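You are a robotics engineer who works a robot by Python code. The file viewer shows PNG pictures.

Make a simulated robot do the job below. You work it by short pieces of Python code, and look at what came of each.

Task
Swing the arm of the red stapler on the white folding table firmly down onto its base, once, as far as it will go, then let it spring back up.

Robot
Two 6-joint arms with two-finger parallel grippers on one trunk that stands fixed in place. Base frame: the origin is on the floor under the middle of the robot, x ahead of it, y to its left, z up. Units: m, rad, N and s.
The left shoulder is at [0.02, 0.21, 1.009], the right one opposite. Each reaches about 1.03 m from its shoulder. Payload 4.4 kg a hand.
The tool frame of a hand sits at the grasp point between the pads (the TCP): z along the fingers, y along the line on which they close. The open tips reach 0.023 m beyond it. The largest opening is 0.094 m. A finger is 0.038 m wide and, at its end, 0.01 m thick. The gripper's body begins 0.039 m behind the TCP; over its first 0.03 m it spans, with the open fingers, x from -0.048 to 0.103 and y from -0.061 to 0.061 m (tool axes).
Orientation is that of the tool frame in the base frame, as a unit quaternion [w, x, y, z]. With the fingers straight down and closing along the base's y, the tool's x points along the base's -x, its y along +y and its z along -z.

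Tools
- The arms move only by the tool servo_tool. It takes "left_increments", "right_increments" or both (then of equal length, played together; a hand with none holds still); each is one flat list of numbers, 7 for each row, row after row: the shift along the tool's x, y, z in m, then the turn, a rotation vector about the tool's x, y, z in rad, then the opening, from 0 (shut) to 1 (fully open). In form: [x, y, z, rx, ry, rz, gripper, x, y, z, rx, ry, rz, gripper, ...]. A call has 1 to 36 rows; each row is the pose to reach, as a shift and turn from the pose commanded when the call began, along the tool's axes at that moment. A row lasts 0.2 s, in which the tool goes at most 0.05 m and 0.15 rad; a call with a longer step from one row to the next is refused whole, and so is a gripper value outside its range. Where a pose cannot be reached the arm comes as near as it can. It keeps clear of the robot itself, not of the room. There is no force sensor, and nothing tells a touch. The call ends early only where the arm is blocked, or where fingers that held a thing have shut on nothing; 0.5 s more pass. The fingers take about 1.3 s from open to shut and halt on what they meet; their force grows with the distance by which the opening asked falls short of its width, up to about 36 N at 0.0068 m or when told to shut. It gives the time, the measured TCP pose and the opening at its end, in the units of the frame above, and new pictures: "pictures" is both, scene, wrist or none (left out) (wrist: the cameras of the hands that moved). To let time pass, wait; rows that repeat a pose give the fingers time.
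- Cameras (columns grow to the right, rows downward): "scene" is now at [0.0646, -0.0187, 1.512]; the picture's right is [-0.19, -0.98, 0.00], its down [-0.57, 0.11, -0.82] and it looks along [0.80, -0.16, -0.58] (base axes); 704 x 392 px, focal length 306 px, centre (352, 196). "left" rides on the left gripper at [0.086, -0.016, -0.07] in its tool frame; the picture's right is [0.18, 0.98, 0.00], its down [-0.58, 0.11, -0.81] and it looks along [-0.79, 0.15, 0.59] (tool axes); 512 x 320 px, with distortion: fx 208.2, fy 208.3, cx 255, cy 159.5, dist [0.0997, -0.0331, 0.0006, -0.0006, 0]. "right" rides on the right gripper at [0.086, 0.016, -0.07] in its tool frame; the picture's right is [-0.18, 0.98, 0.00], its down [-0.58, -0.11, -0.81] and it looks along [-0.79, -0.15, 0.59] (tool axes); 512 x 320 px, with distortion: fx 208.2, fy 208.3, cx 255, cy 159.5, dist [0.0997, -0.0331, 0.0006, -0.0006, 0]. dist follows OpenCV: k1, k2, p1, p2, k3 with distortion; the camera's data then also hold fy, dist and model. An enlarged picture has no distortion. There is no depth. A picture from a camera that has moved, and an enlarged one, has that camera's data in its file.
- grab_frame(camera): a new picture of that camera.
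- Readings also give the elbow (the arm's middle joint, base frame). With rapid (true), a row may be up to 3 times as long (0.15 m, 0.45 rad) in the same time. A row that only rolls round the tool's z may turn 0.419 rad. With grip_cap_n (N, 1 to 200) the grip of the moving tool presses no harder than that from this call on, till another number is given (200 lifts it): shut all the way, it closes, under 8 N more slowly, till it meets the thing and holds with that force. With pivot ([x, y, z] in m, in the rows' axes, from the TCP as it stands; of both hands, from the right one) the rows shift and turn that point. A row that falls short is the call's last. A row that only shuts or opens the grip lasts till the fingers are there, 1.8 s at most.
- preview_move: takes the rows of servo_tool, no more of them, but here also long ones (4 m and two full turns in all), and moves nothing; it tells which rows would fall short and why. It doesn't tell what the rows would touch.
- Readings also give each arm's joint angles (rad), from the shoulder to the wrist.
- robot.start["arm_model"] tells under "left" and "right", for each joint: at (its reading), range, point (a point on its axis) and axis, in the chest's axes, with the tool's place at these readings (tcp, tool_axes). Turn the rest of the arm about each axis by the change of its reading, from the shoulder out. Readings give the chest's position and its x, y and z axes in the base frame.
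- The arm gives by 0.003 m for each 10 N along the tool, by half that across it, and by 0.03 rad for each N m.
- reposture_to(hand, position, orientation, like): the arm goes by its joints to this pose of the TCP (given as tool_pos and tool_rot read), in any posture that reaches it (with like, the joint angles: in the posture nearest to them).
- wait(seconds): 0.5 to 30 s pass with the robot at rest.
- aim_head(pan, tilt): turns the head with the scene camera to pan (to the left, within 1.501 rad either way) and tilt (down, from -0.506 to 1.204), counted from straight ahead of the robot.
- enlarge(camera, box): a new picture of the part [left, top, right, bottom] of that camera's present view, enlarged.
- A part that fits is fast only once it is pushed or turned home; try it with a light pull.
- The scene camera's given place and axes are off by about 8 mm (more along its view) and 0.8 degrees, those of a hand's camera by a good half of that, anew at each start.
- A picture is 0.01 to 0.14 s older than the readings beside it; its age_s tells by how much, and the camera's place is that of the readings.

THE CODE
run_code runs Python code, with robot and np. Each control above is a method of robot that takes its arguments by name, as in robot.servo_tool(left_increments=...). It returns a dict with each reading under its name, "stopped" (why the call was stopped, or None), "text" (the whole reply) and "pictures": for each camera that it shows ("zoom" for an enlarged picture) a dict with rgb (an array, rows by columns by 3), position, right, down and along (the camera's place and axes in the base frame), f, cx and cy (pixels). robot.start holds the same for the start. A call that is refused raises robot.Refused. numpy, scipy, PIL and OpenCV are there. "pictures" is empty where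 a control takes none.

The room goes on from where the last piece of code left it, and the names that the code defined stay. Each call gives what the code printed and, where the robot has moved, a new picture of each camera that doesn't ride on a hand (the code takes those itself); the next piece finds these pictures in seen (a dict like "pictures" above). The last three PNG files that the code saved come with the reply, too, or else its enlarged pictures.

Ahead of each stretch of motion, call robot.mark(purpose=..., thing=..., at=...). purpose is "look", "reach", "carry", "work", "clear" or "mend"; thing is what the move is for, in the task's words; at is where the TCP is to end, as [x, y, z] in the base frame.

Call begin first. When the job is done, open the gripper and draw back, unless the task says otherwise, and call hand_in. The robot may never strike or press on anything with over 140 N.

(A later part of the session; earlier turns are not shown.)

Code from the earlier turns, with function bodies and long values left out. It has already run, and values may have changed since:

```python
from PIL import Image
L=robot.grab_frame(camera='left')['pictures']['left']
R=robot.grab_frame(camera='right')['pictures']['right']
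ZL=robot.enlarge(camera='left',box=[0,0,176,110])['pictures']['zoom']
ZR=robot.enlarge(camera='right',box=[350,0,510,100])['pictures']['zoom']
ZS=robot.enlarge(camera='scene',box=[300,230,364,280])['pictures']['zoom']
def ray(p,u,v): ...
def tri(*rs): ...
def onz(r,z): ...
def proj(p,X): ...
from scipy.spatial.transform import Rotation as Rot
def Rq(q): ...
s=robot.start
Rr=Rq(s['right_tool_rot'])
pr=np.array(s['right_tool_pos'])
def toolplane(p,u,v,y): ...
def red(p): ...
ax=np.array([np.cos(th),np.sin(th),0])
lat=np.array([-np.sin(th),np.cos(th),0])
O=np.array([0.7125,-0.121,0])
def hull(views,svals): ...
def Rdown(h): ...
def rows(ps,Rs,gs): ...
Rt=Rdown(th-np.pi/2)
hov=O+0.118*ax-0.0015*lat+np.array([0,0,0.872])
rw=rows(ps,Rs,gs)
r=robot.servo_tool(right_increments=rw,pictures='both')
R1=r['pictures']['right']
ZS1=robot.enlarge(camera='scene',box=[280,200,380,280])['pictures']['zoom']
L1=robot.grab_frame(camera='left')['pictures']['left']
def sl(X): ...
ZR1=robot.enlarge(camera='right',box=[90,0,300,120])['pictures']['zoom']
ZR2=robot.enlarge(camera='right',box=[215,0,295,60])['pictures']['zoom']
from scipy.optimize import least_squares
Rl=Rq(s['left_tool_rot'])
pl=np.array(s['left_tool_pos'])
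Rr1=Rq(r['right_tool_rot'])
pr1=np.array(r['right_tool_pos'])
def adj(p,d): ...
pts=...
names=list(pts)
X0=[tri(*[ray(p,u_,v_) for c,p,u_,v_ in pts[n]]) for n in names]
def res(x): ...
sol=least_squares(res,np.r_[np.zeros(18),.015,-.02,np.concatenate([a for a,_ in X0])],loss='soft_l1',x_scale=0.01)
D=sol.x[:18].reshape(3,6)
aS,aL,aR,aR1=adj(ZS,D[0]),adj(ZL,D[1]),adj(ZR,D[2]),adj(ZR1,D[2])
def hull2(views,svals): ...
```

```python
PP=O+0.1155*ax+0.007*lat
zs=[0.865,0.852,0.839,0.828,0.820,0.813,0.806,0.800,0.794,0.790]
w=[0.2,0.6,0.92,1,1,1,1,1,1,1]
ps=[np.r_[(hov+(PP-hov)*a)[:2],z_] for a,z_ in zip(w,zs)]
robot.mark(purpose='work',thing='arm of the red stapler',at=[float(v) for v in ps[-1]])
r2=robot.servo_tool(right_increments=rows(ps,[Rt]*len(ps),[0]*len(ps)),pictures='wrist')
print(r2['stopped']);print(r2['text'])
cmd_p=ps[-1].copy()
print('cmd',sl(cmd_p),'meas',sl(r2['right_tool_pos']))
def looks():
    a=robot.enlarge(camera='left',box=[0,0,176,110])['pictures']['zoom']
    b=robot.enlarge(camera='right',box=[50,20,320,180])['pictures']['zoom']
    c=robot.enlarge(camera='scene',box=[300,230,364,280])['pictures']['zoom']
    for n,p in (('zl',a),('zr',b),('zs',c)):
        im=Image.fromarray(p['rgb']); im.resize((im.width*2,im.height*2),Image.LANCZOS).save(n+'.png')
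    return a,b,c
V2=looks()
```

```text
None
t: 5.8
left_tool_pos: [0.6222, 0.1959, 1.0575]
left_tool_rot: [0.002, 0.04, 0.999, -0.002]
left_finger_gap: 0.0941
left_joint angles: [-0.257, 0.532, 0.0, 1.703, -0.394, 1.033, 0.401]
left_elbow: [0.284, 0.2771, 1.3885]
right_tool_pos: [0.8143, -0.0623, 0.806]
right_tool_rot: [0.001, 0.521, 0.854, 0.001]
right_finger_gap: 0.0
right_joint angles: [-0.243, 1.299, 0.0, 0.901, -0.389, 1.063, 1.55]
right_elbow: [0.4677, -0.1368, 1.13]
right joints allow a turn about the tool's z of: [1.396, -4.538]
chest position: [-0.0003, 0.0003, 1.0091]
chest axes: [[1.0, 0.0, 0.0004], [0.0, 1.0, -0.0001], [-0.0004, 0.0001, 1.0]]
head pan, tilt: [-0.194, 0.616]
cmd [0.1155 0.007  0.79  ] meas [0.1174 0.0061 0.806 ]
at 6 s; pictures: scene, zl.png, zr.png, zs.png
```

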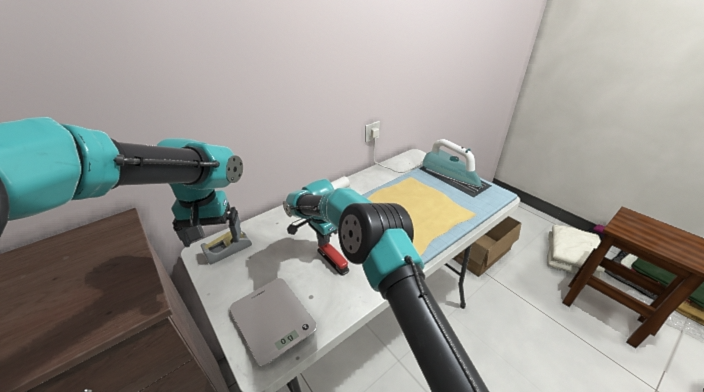

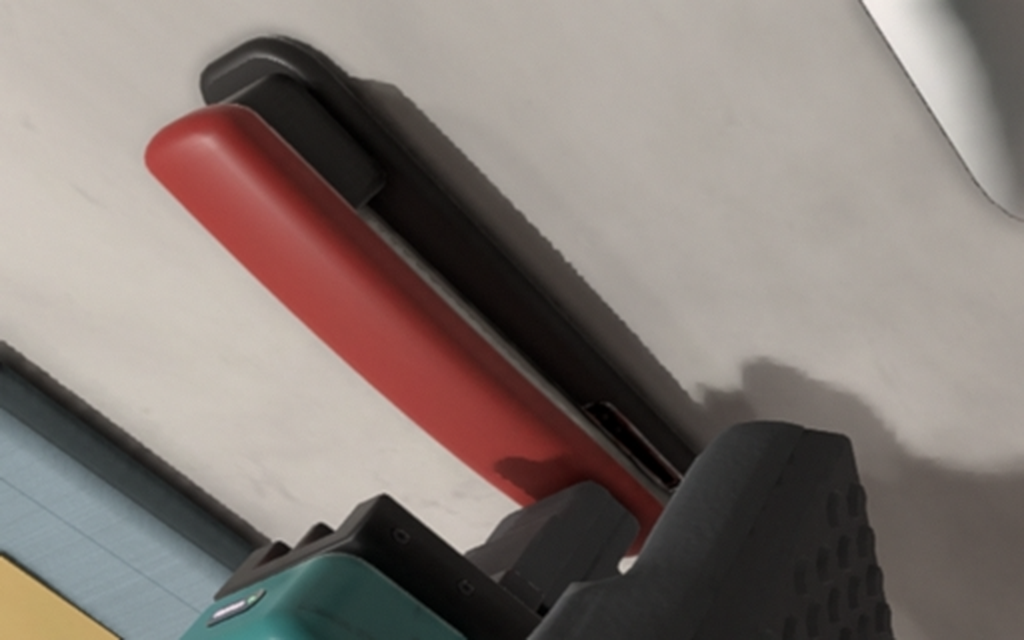

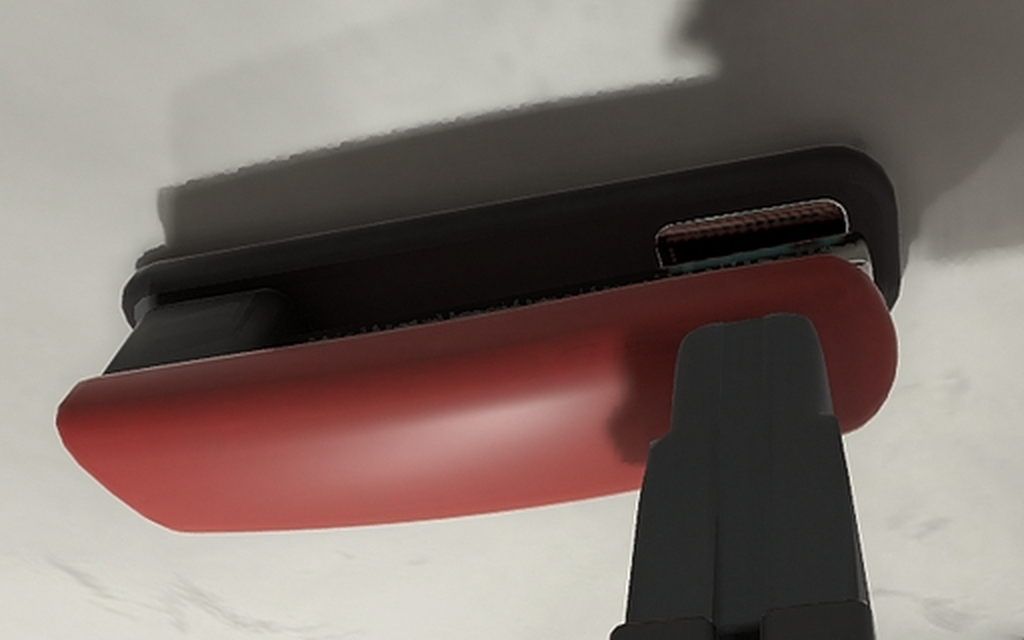

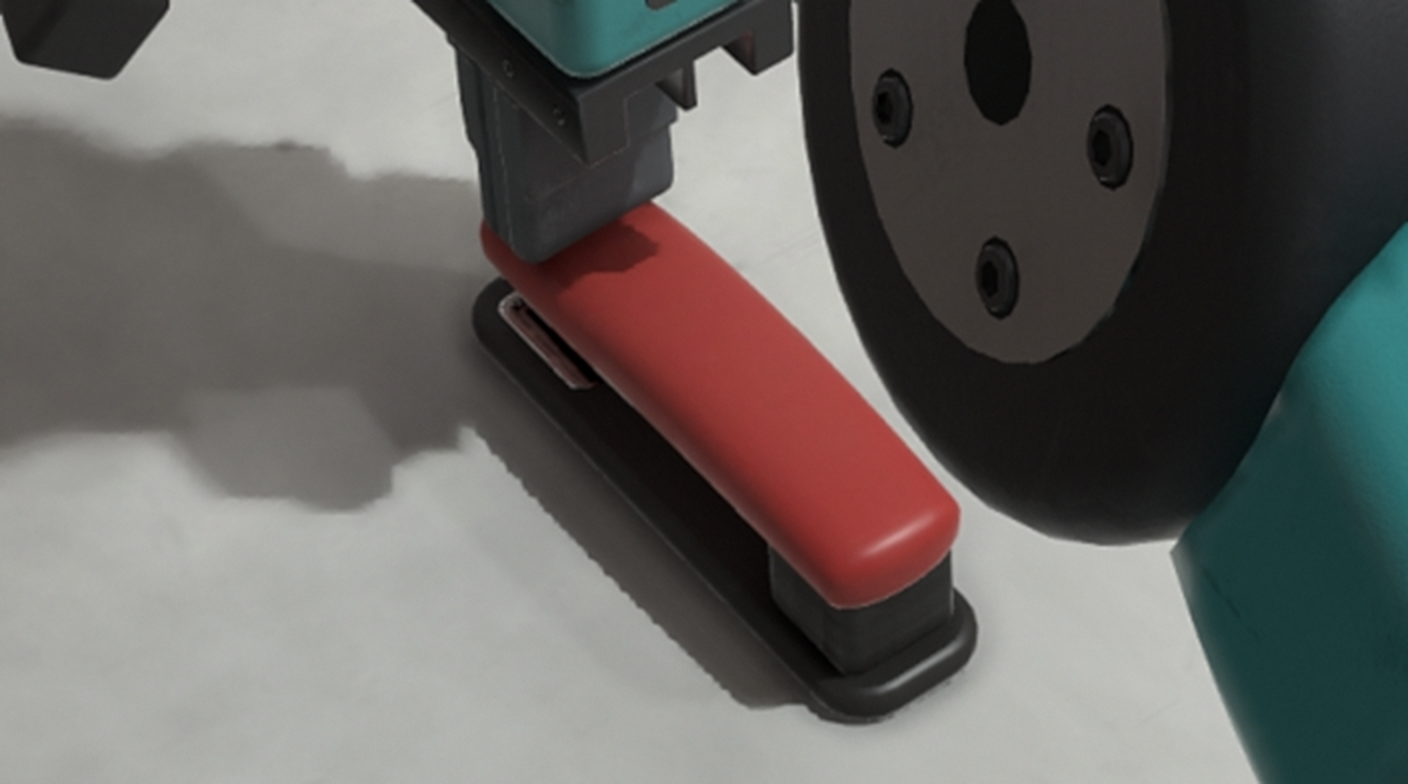

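```python
N2=robot.enlarge(camera='right',box=[205,50,305,110])['pictures']['zoom']
def gam(p,n,g=0.55):
    a=(255*(p['rgb']/255.)**g).astype(np.uint8);im=Image.fromarray(a);im.resize((im.width*2,im.height*2),Image.LANCZOS).save(n)
gam(N2,'n.png')
NL2=robot.enlarge(camera='left',box=[80,55,140,100])['pictures']['zoom'];gam(NL2,'nl.png')
def onlat(rr,l):
    o,d=rr;return sl(o+d*(l-(o-O)@lat)/(d@lat))
for l in (0.013,0.015,0.017,0.019):
    print(l,'right',onlat(ray(adj(V2[1],D[2]),850/2,234/2),l),'left',onlat(ray(adj(V2[0],D[1]),668/2,490/2),l),onlat(ray(adj(V2[0],D[1]),585/2,408/2),l),onlat(ray(adj(V2[0],D[1]),368/2,204/2),l),'open',onlat(ray(adj(ZR2,D[2]),700/2,350/2),l),onlat(ray(adj(ZL,D[1]),635/2,508/2),l))
```

```text
0.013 right [0.1323 0.013  0.7472] left [0.1323 0.013  0.7491] [0.0997 0.013  0.7488] [0.0311 0.013  0.7512] open [0.1348 0.013  0.7648] [0.1271 0.013  0.7662]
0.015 right [0.1323 0.015  0.7503] left [0.1315 0.015  0.7513] [0.0991 0.015  0.751 ] [0.0309 0.015  0.7533] open [0.1348 0.015  0.7694] [0.1263 0.015  0.7683]
0.017 right [0.1323 0.017  0.7533] left [0.1306 0.017  0.7535] [0.0984 0.017  0.7532] [0.0306 0.017  0.7555] open [0.1348 0.017  0.7741] [0.1255 0.017  0.7704]
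0.019 right [0.1322 0.019  0.7564] left [0.1298 0.019  0.7556] [0.0978 0.019  0.7553] [0.0303 0.019  0.7577] open [0.1348 0.019  0.7788] [0.1247 0.019  0.7725]
at 6 s; pictures: n.png, nl.png
```

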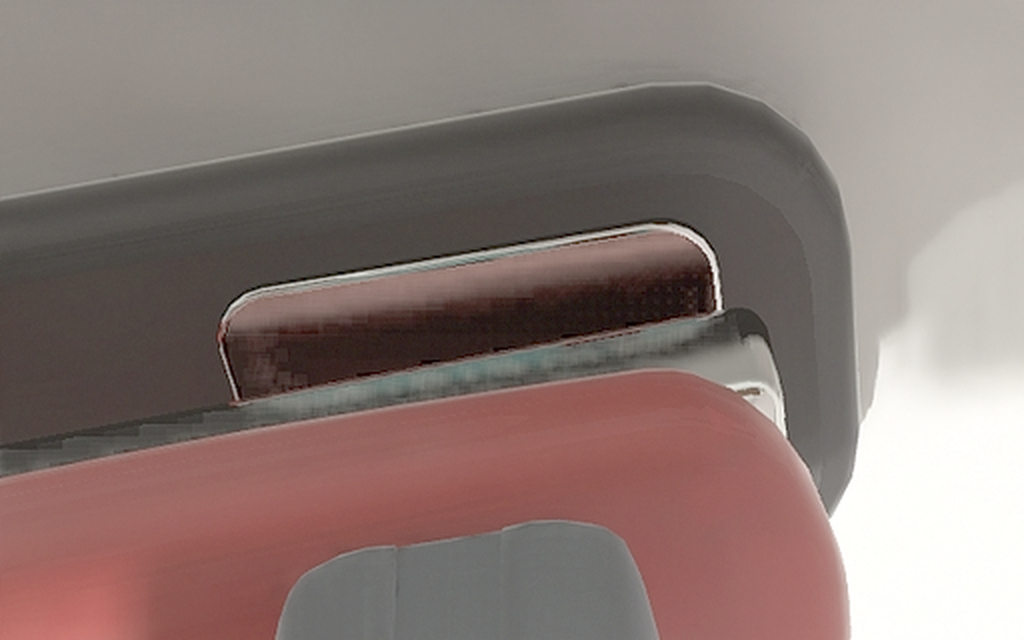

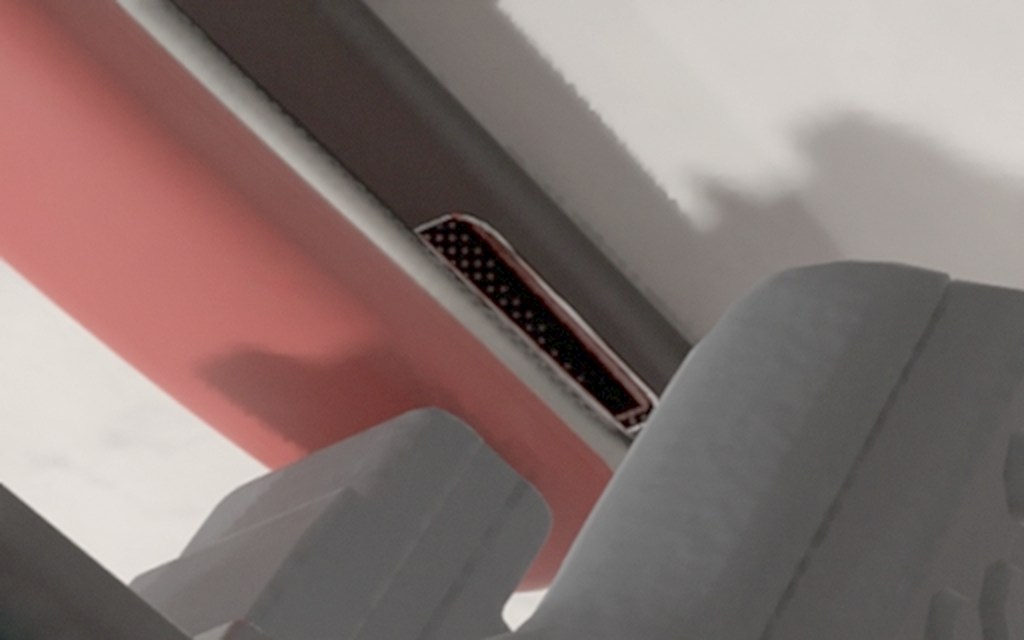

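```python
ps=[np.r_[PP[:2],z_] for z_ in (0.787,0.784,0.781)]
robot.mark(purpose='work',thing='arm of the red stapler',at=[float(PP[0]),float(PP[1]),0.802])
r3=robot.servo_tool(right_increments=rows(ps,[Rt]*len(ps),[0]*len(ps)))
print(r3['stopped']);print(r3['text'])
cmd_p=ps[-1].copy()
print('cmd',sl(cmd_p),'meas',sl(r3['right_tool_pos']))
N3=robot.enlarge(camera='right',box=[205,50,305,110])['pictures']['zoom'];gam(N3,'n.png')
NL3=robot.enlarge(camera='left',box=[80,55,140,100])['pictures']['zoom'];gam(NL3,'nl.png')
S3=robot.enlarge(camera='scene',box=[300,230,364,280])['pictures']['zoom'];gam(S3,'zs.png',1)
```

```text
None
t: 6.6
left_tool_pos: [0.6229, 0.1957, 1.0581]
left_tool_rot: [0.002, 0.04, 0.999, -0.002]
left_finger_gap: 0.0941
left_joint angles: [-0.257, 0.532, 0.0, 1.703, -0.394, 1.033, 0.401]
left_elbow: [0.284, 0.2771, 1.3885]
right_tool_pos: [0.8145, -0.0624, 0.8058]
right_tool_rot: [-0.001, 0.521, 0.853, 0.0]
right_finger_gap: 0.0
right_joint angles: [-0.241, 1.302, 0.0, 0.89, -0.387, 1.07, 1.548]
right_elbow: [0.4686, -0.1345, 1.1235]
right joints allow a turn about the tool's z of: [1.396, -4.538]
chest position: [0.0005, 0.0007, 1.0089]
chest axes: [[1.0, -0.0002, 0.0009], [0.0002, 1.0, 0.0], [-0.0009, 0.0, 1.0]]
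head pan, tilt: [-0.194, 0.616]
cmd [0.1155 0.007  0.781 ] meas [0.1175 0.0059 0.8058]
at 7 s; pictures: scene, n.png, nl.png, zs.png
```

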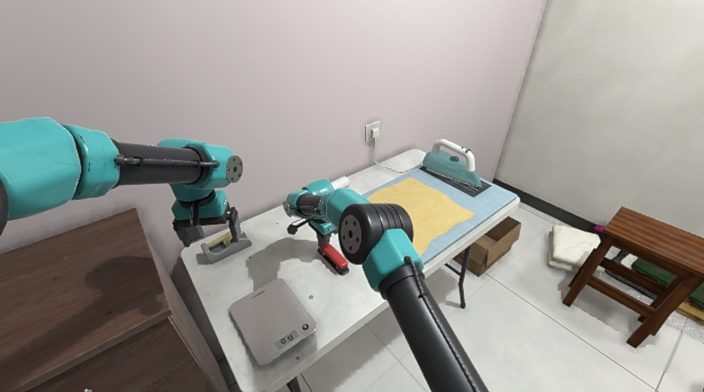

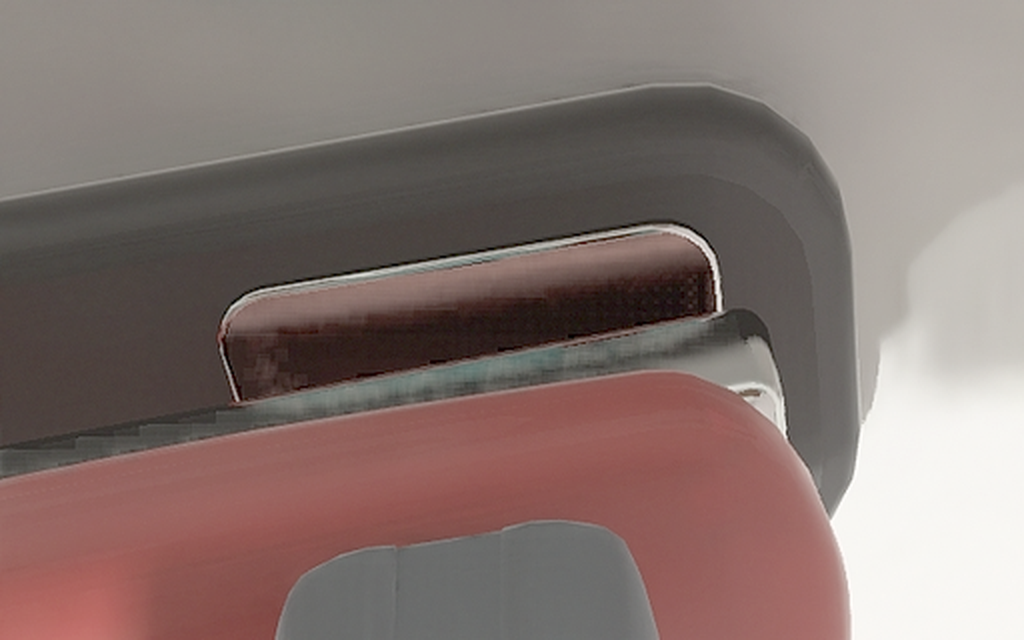

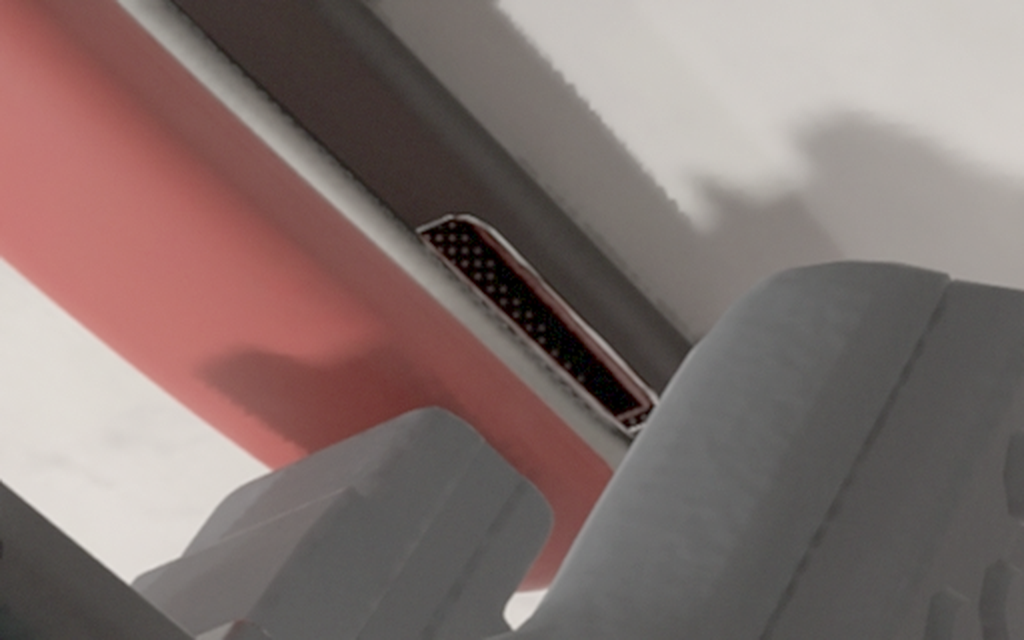

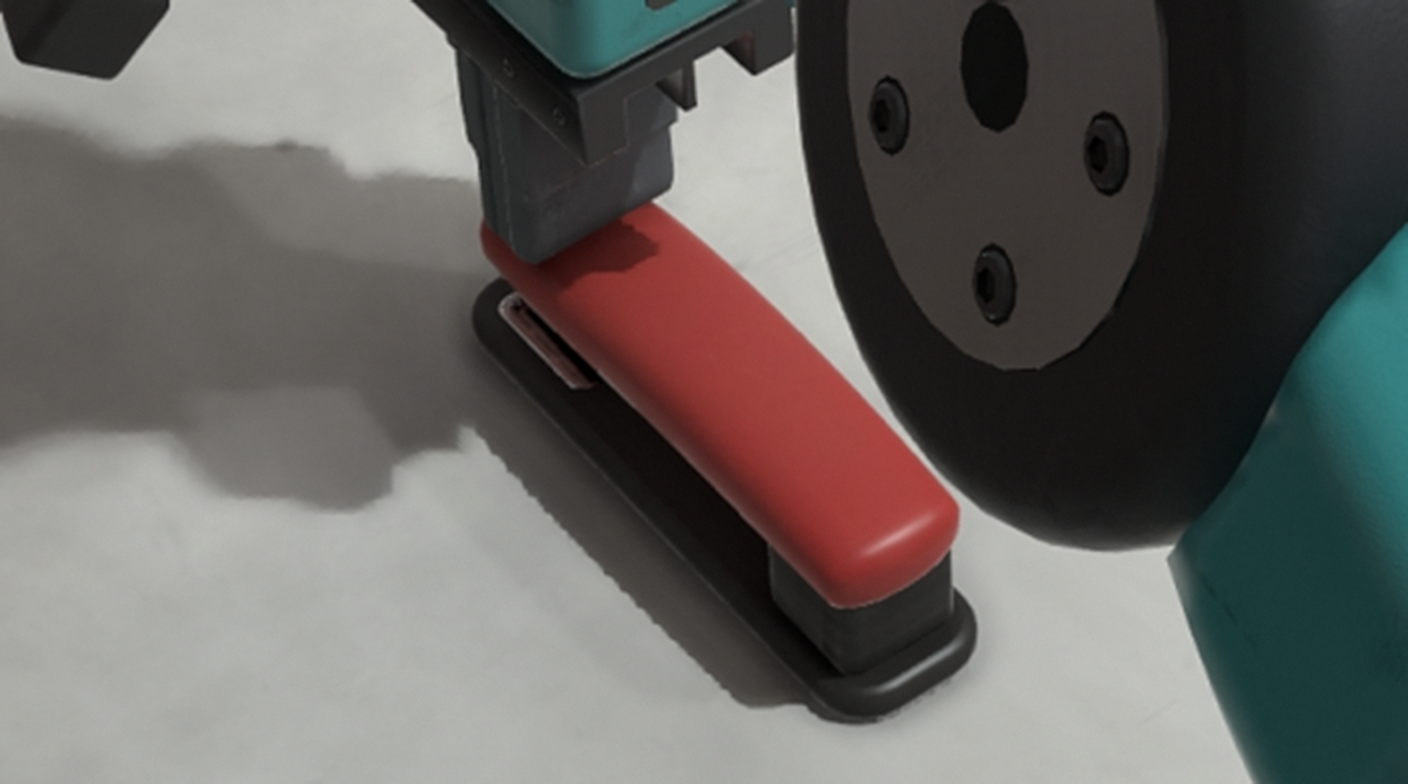

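```python
end=np.array([0.745,-0.17,0.975])
zs=[0.788,0.800,0.813,0.828,0.848,0.873,0.900,0.925,0.945,0.959,0.968,0.973,0.975]
w=[0,0,0,0,0,0.03,0.12,0.28,0.48,0.68,0.85,0.96,1]
gs=[0,0,0,0,0,0.15,0.3,0.45,0.6,0.75,0.9,1,1]
ps=[np.r_[(PP+(end-PP)*a)[:2],z_] for a,z_ in zip(w,zs)]
robot.mark(purpose='clear',thing='arm of the red stapler',at=[float(v) for v in end])
r4=robot.servo_tool(right_increments=rows(ps,[Rt]*len(ps),gs))
print(r4['stopped']);print(r4['text'])
cmd_p=ps[-1].copy()
a=robot.enlarge(camera='left',box=[0,0,176,110])['pictures']['zoom'];gam(a,'zl.png',1)
c=robot.enlarge(camera='scene',box=[300,230,364,280])['pictures']['zoom'];gam(c,'zs.png',1)
for p0,p1 in ((ZL,a),(ZS,c)):
    m0,m1=red(p0),red(p1);print('overlap with start',(m0&m1).sum()/(m0|m1).sum())
```

```text
None
t: 9.7
left_tool_pos: [0.6227, 0.1942, 1.0584]
left_tool_rot: [0.001, 0.04, 0.999, -0.002]
left_finger_gap: 0.0941
left_joint angles: [-0.257, 0.532, 0.0, 1.703, -0.394, 1.033, 0.401]
left_elbow: [0.284, 0.2771, 1.3885]
right_tool_pos: [0.745, -0.1718, 0.9764]
right_tool_rot: [-0.001, 0.52, 0.854, 0.0]
right_finger_gap: 0.094
right_joint angles: [-0.206, 0.866, 0.0, 1.295, -0.386, 1.089, 1.501]
right_elbow: [0.3926, -0.2326, 1.2911]
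right joints allow a turn about the tool's z of: [1.396, -4.363]
chest position: [0.0, -0.0004, 1.0095]
chest axes: [[1.0, 0.0, 0.0], [0.0, 1.0, 0.0], [0.0, 0.0, 1.0]]
head pan, tilt: [-0.194, 0.616]
overlap with start 0.9631220294336598
overlap with start 0.95742218180315
at 10 s; pictures: scene, zl.png, zs.png
```

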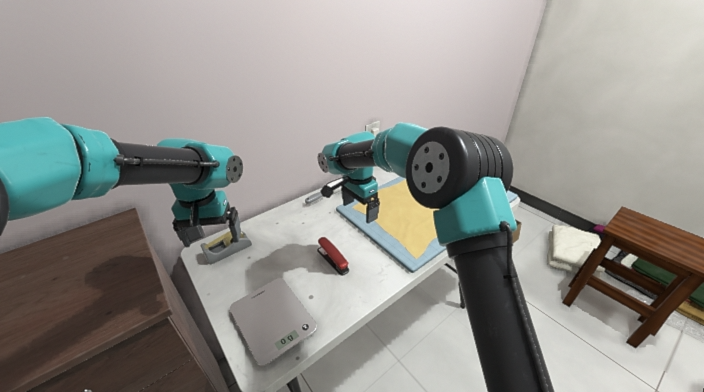

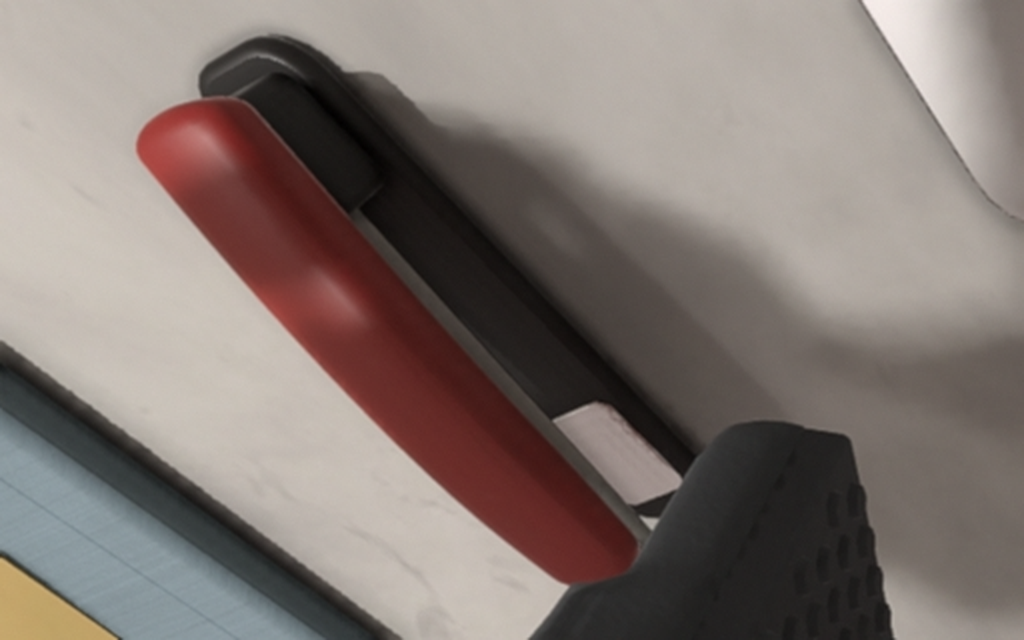

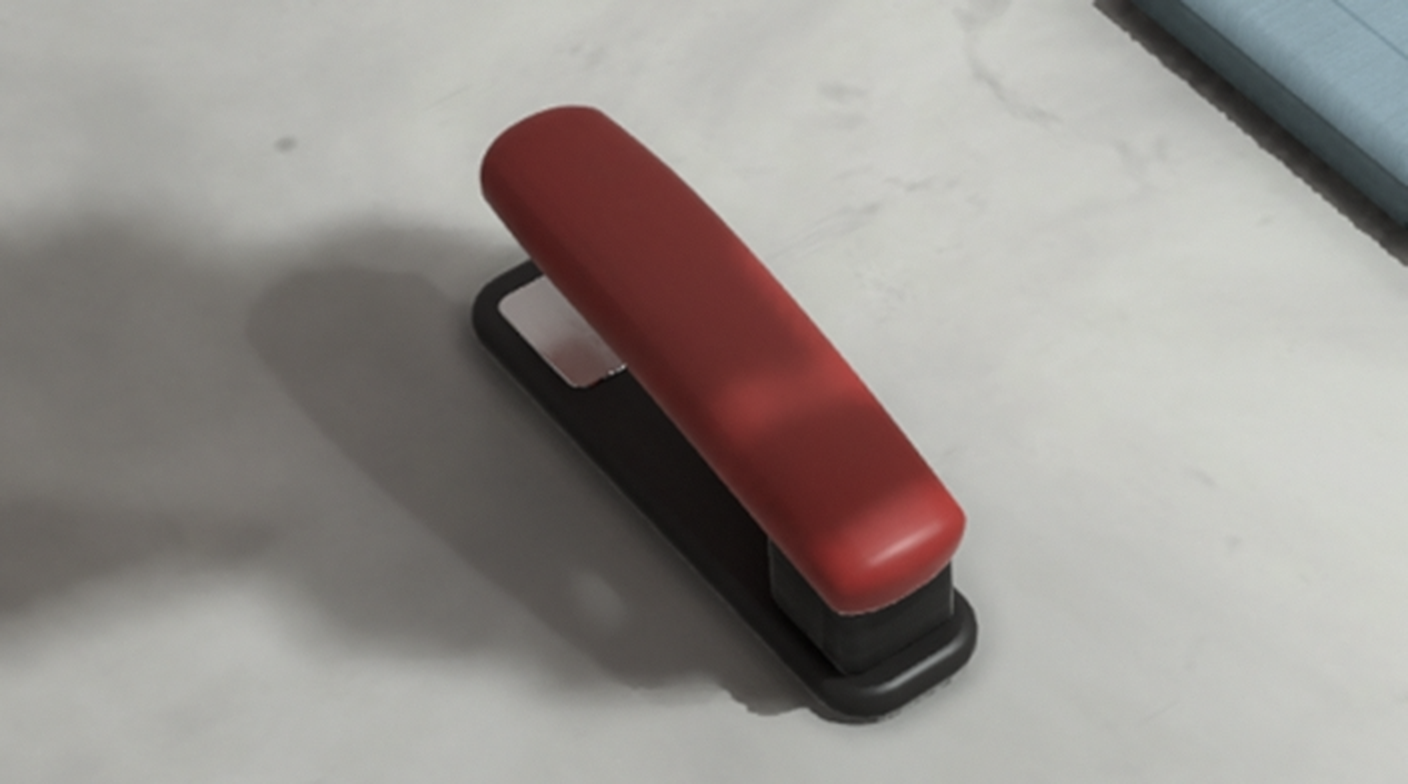

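Request:
hand_in()

```text
Handed in.
```

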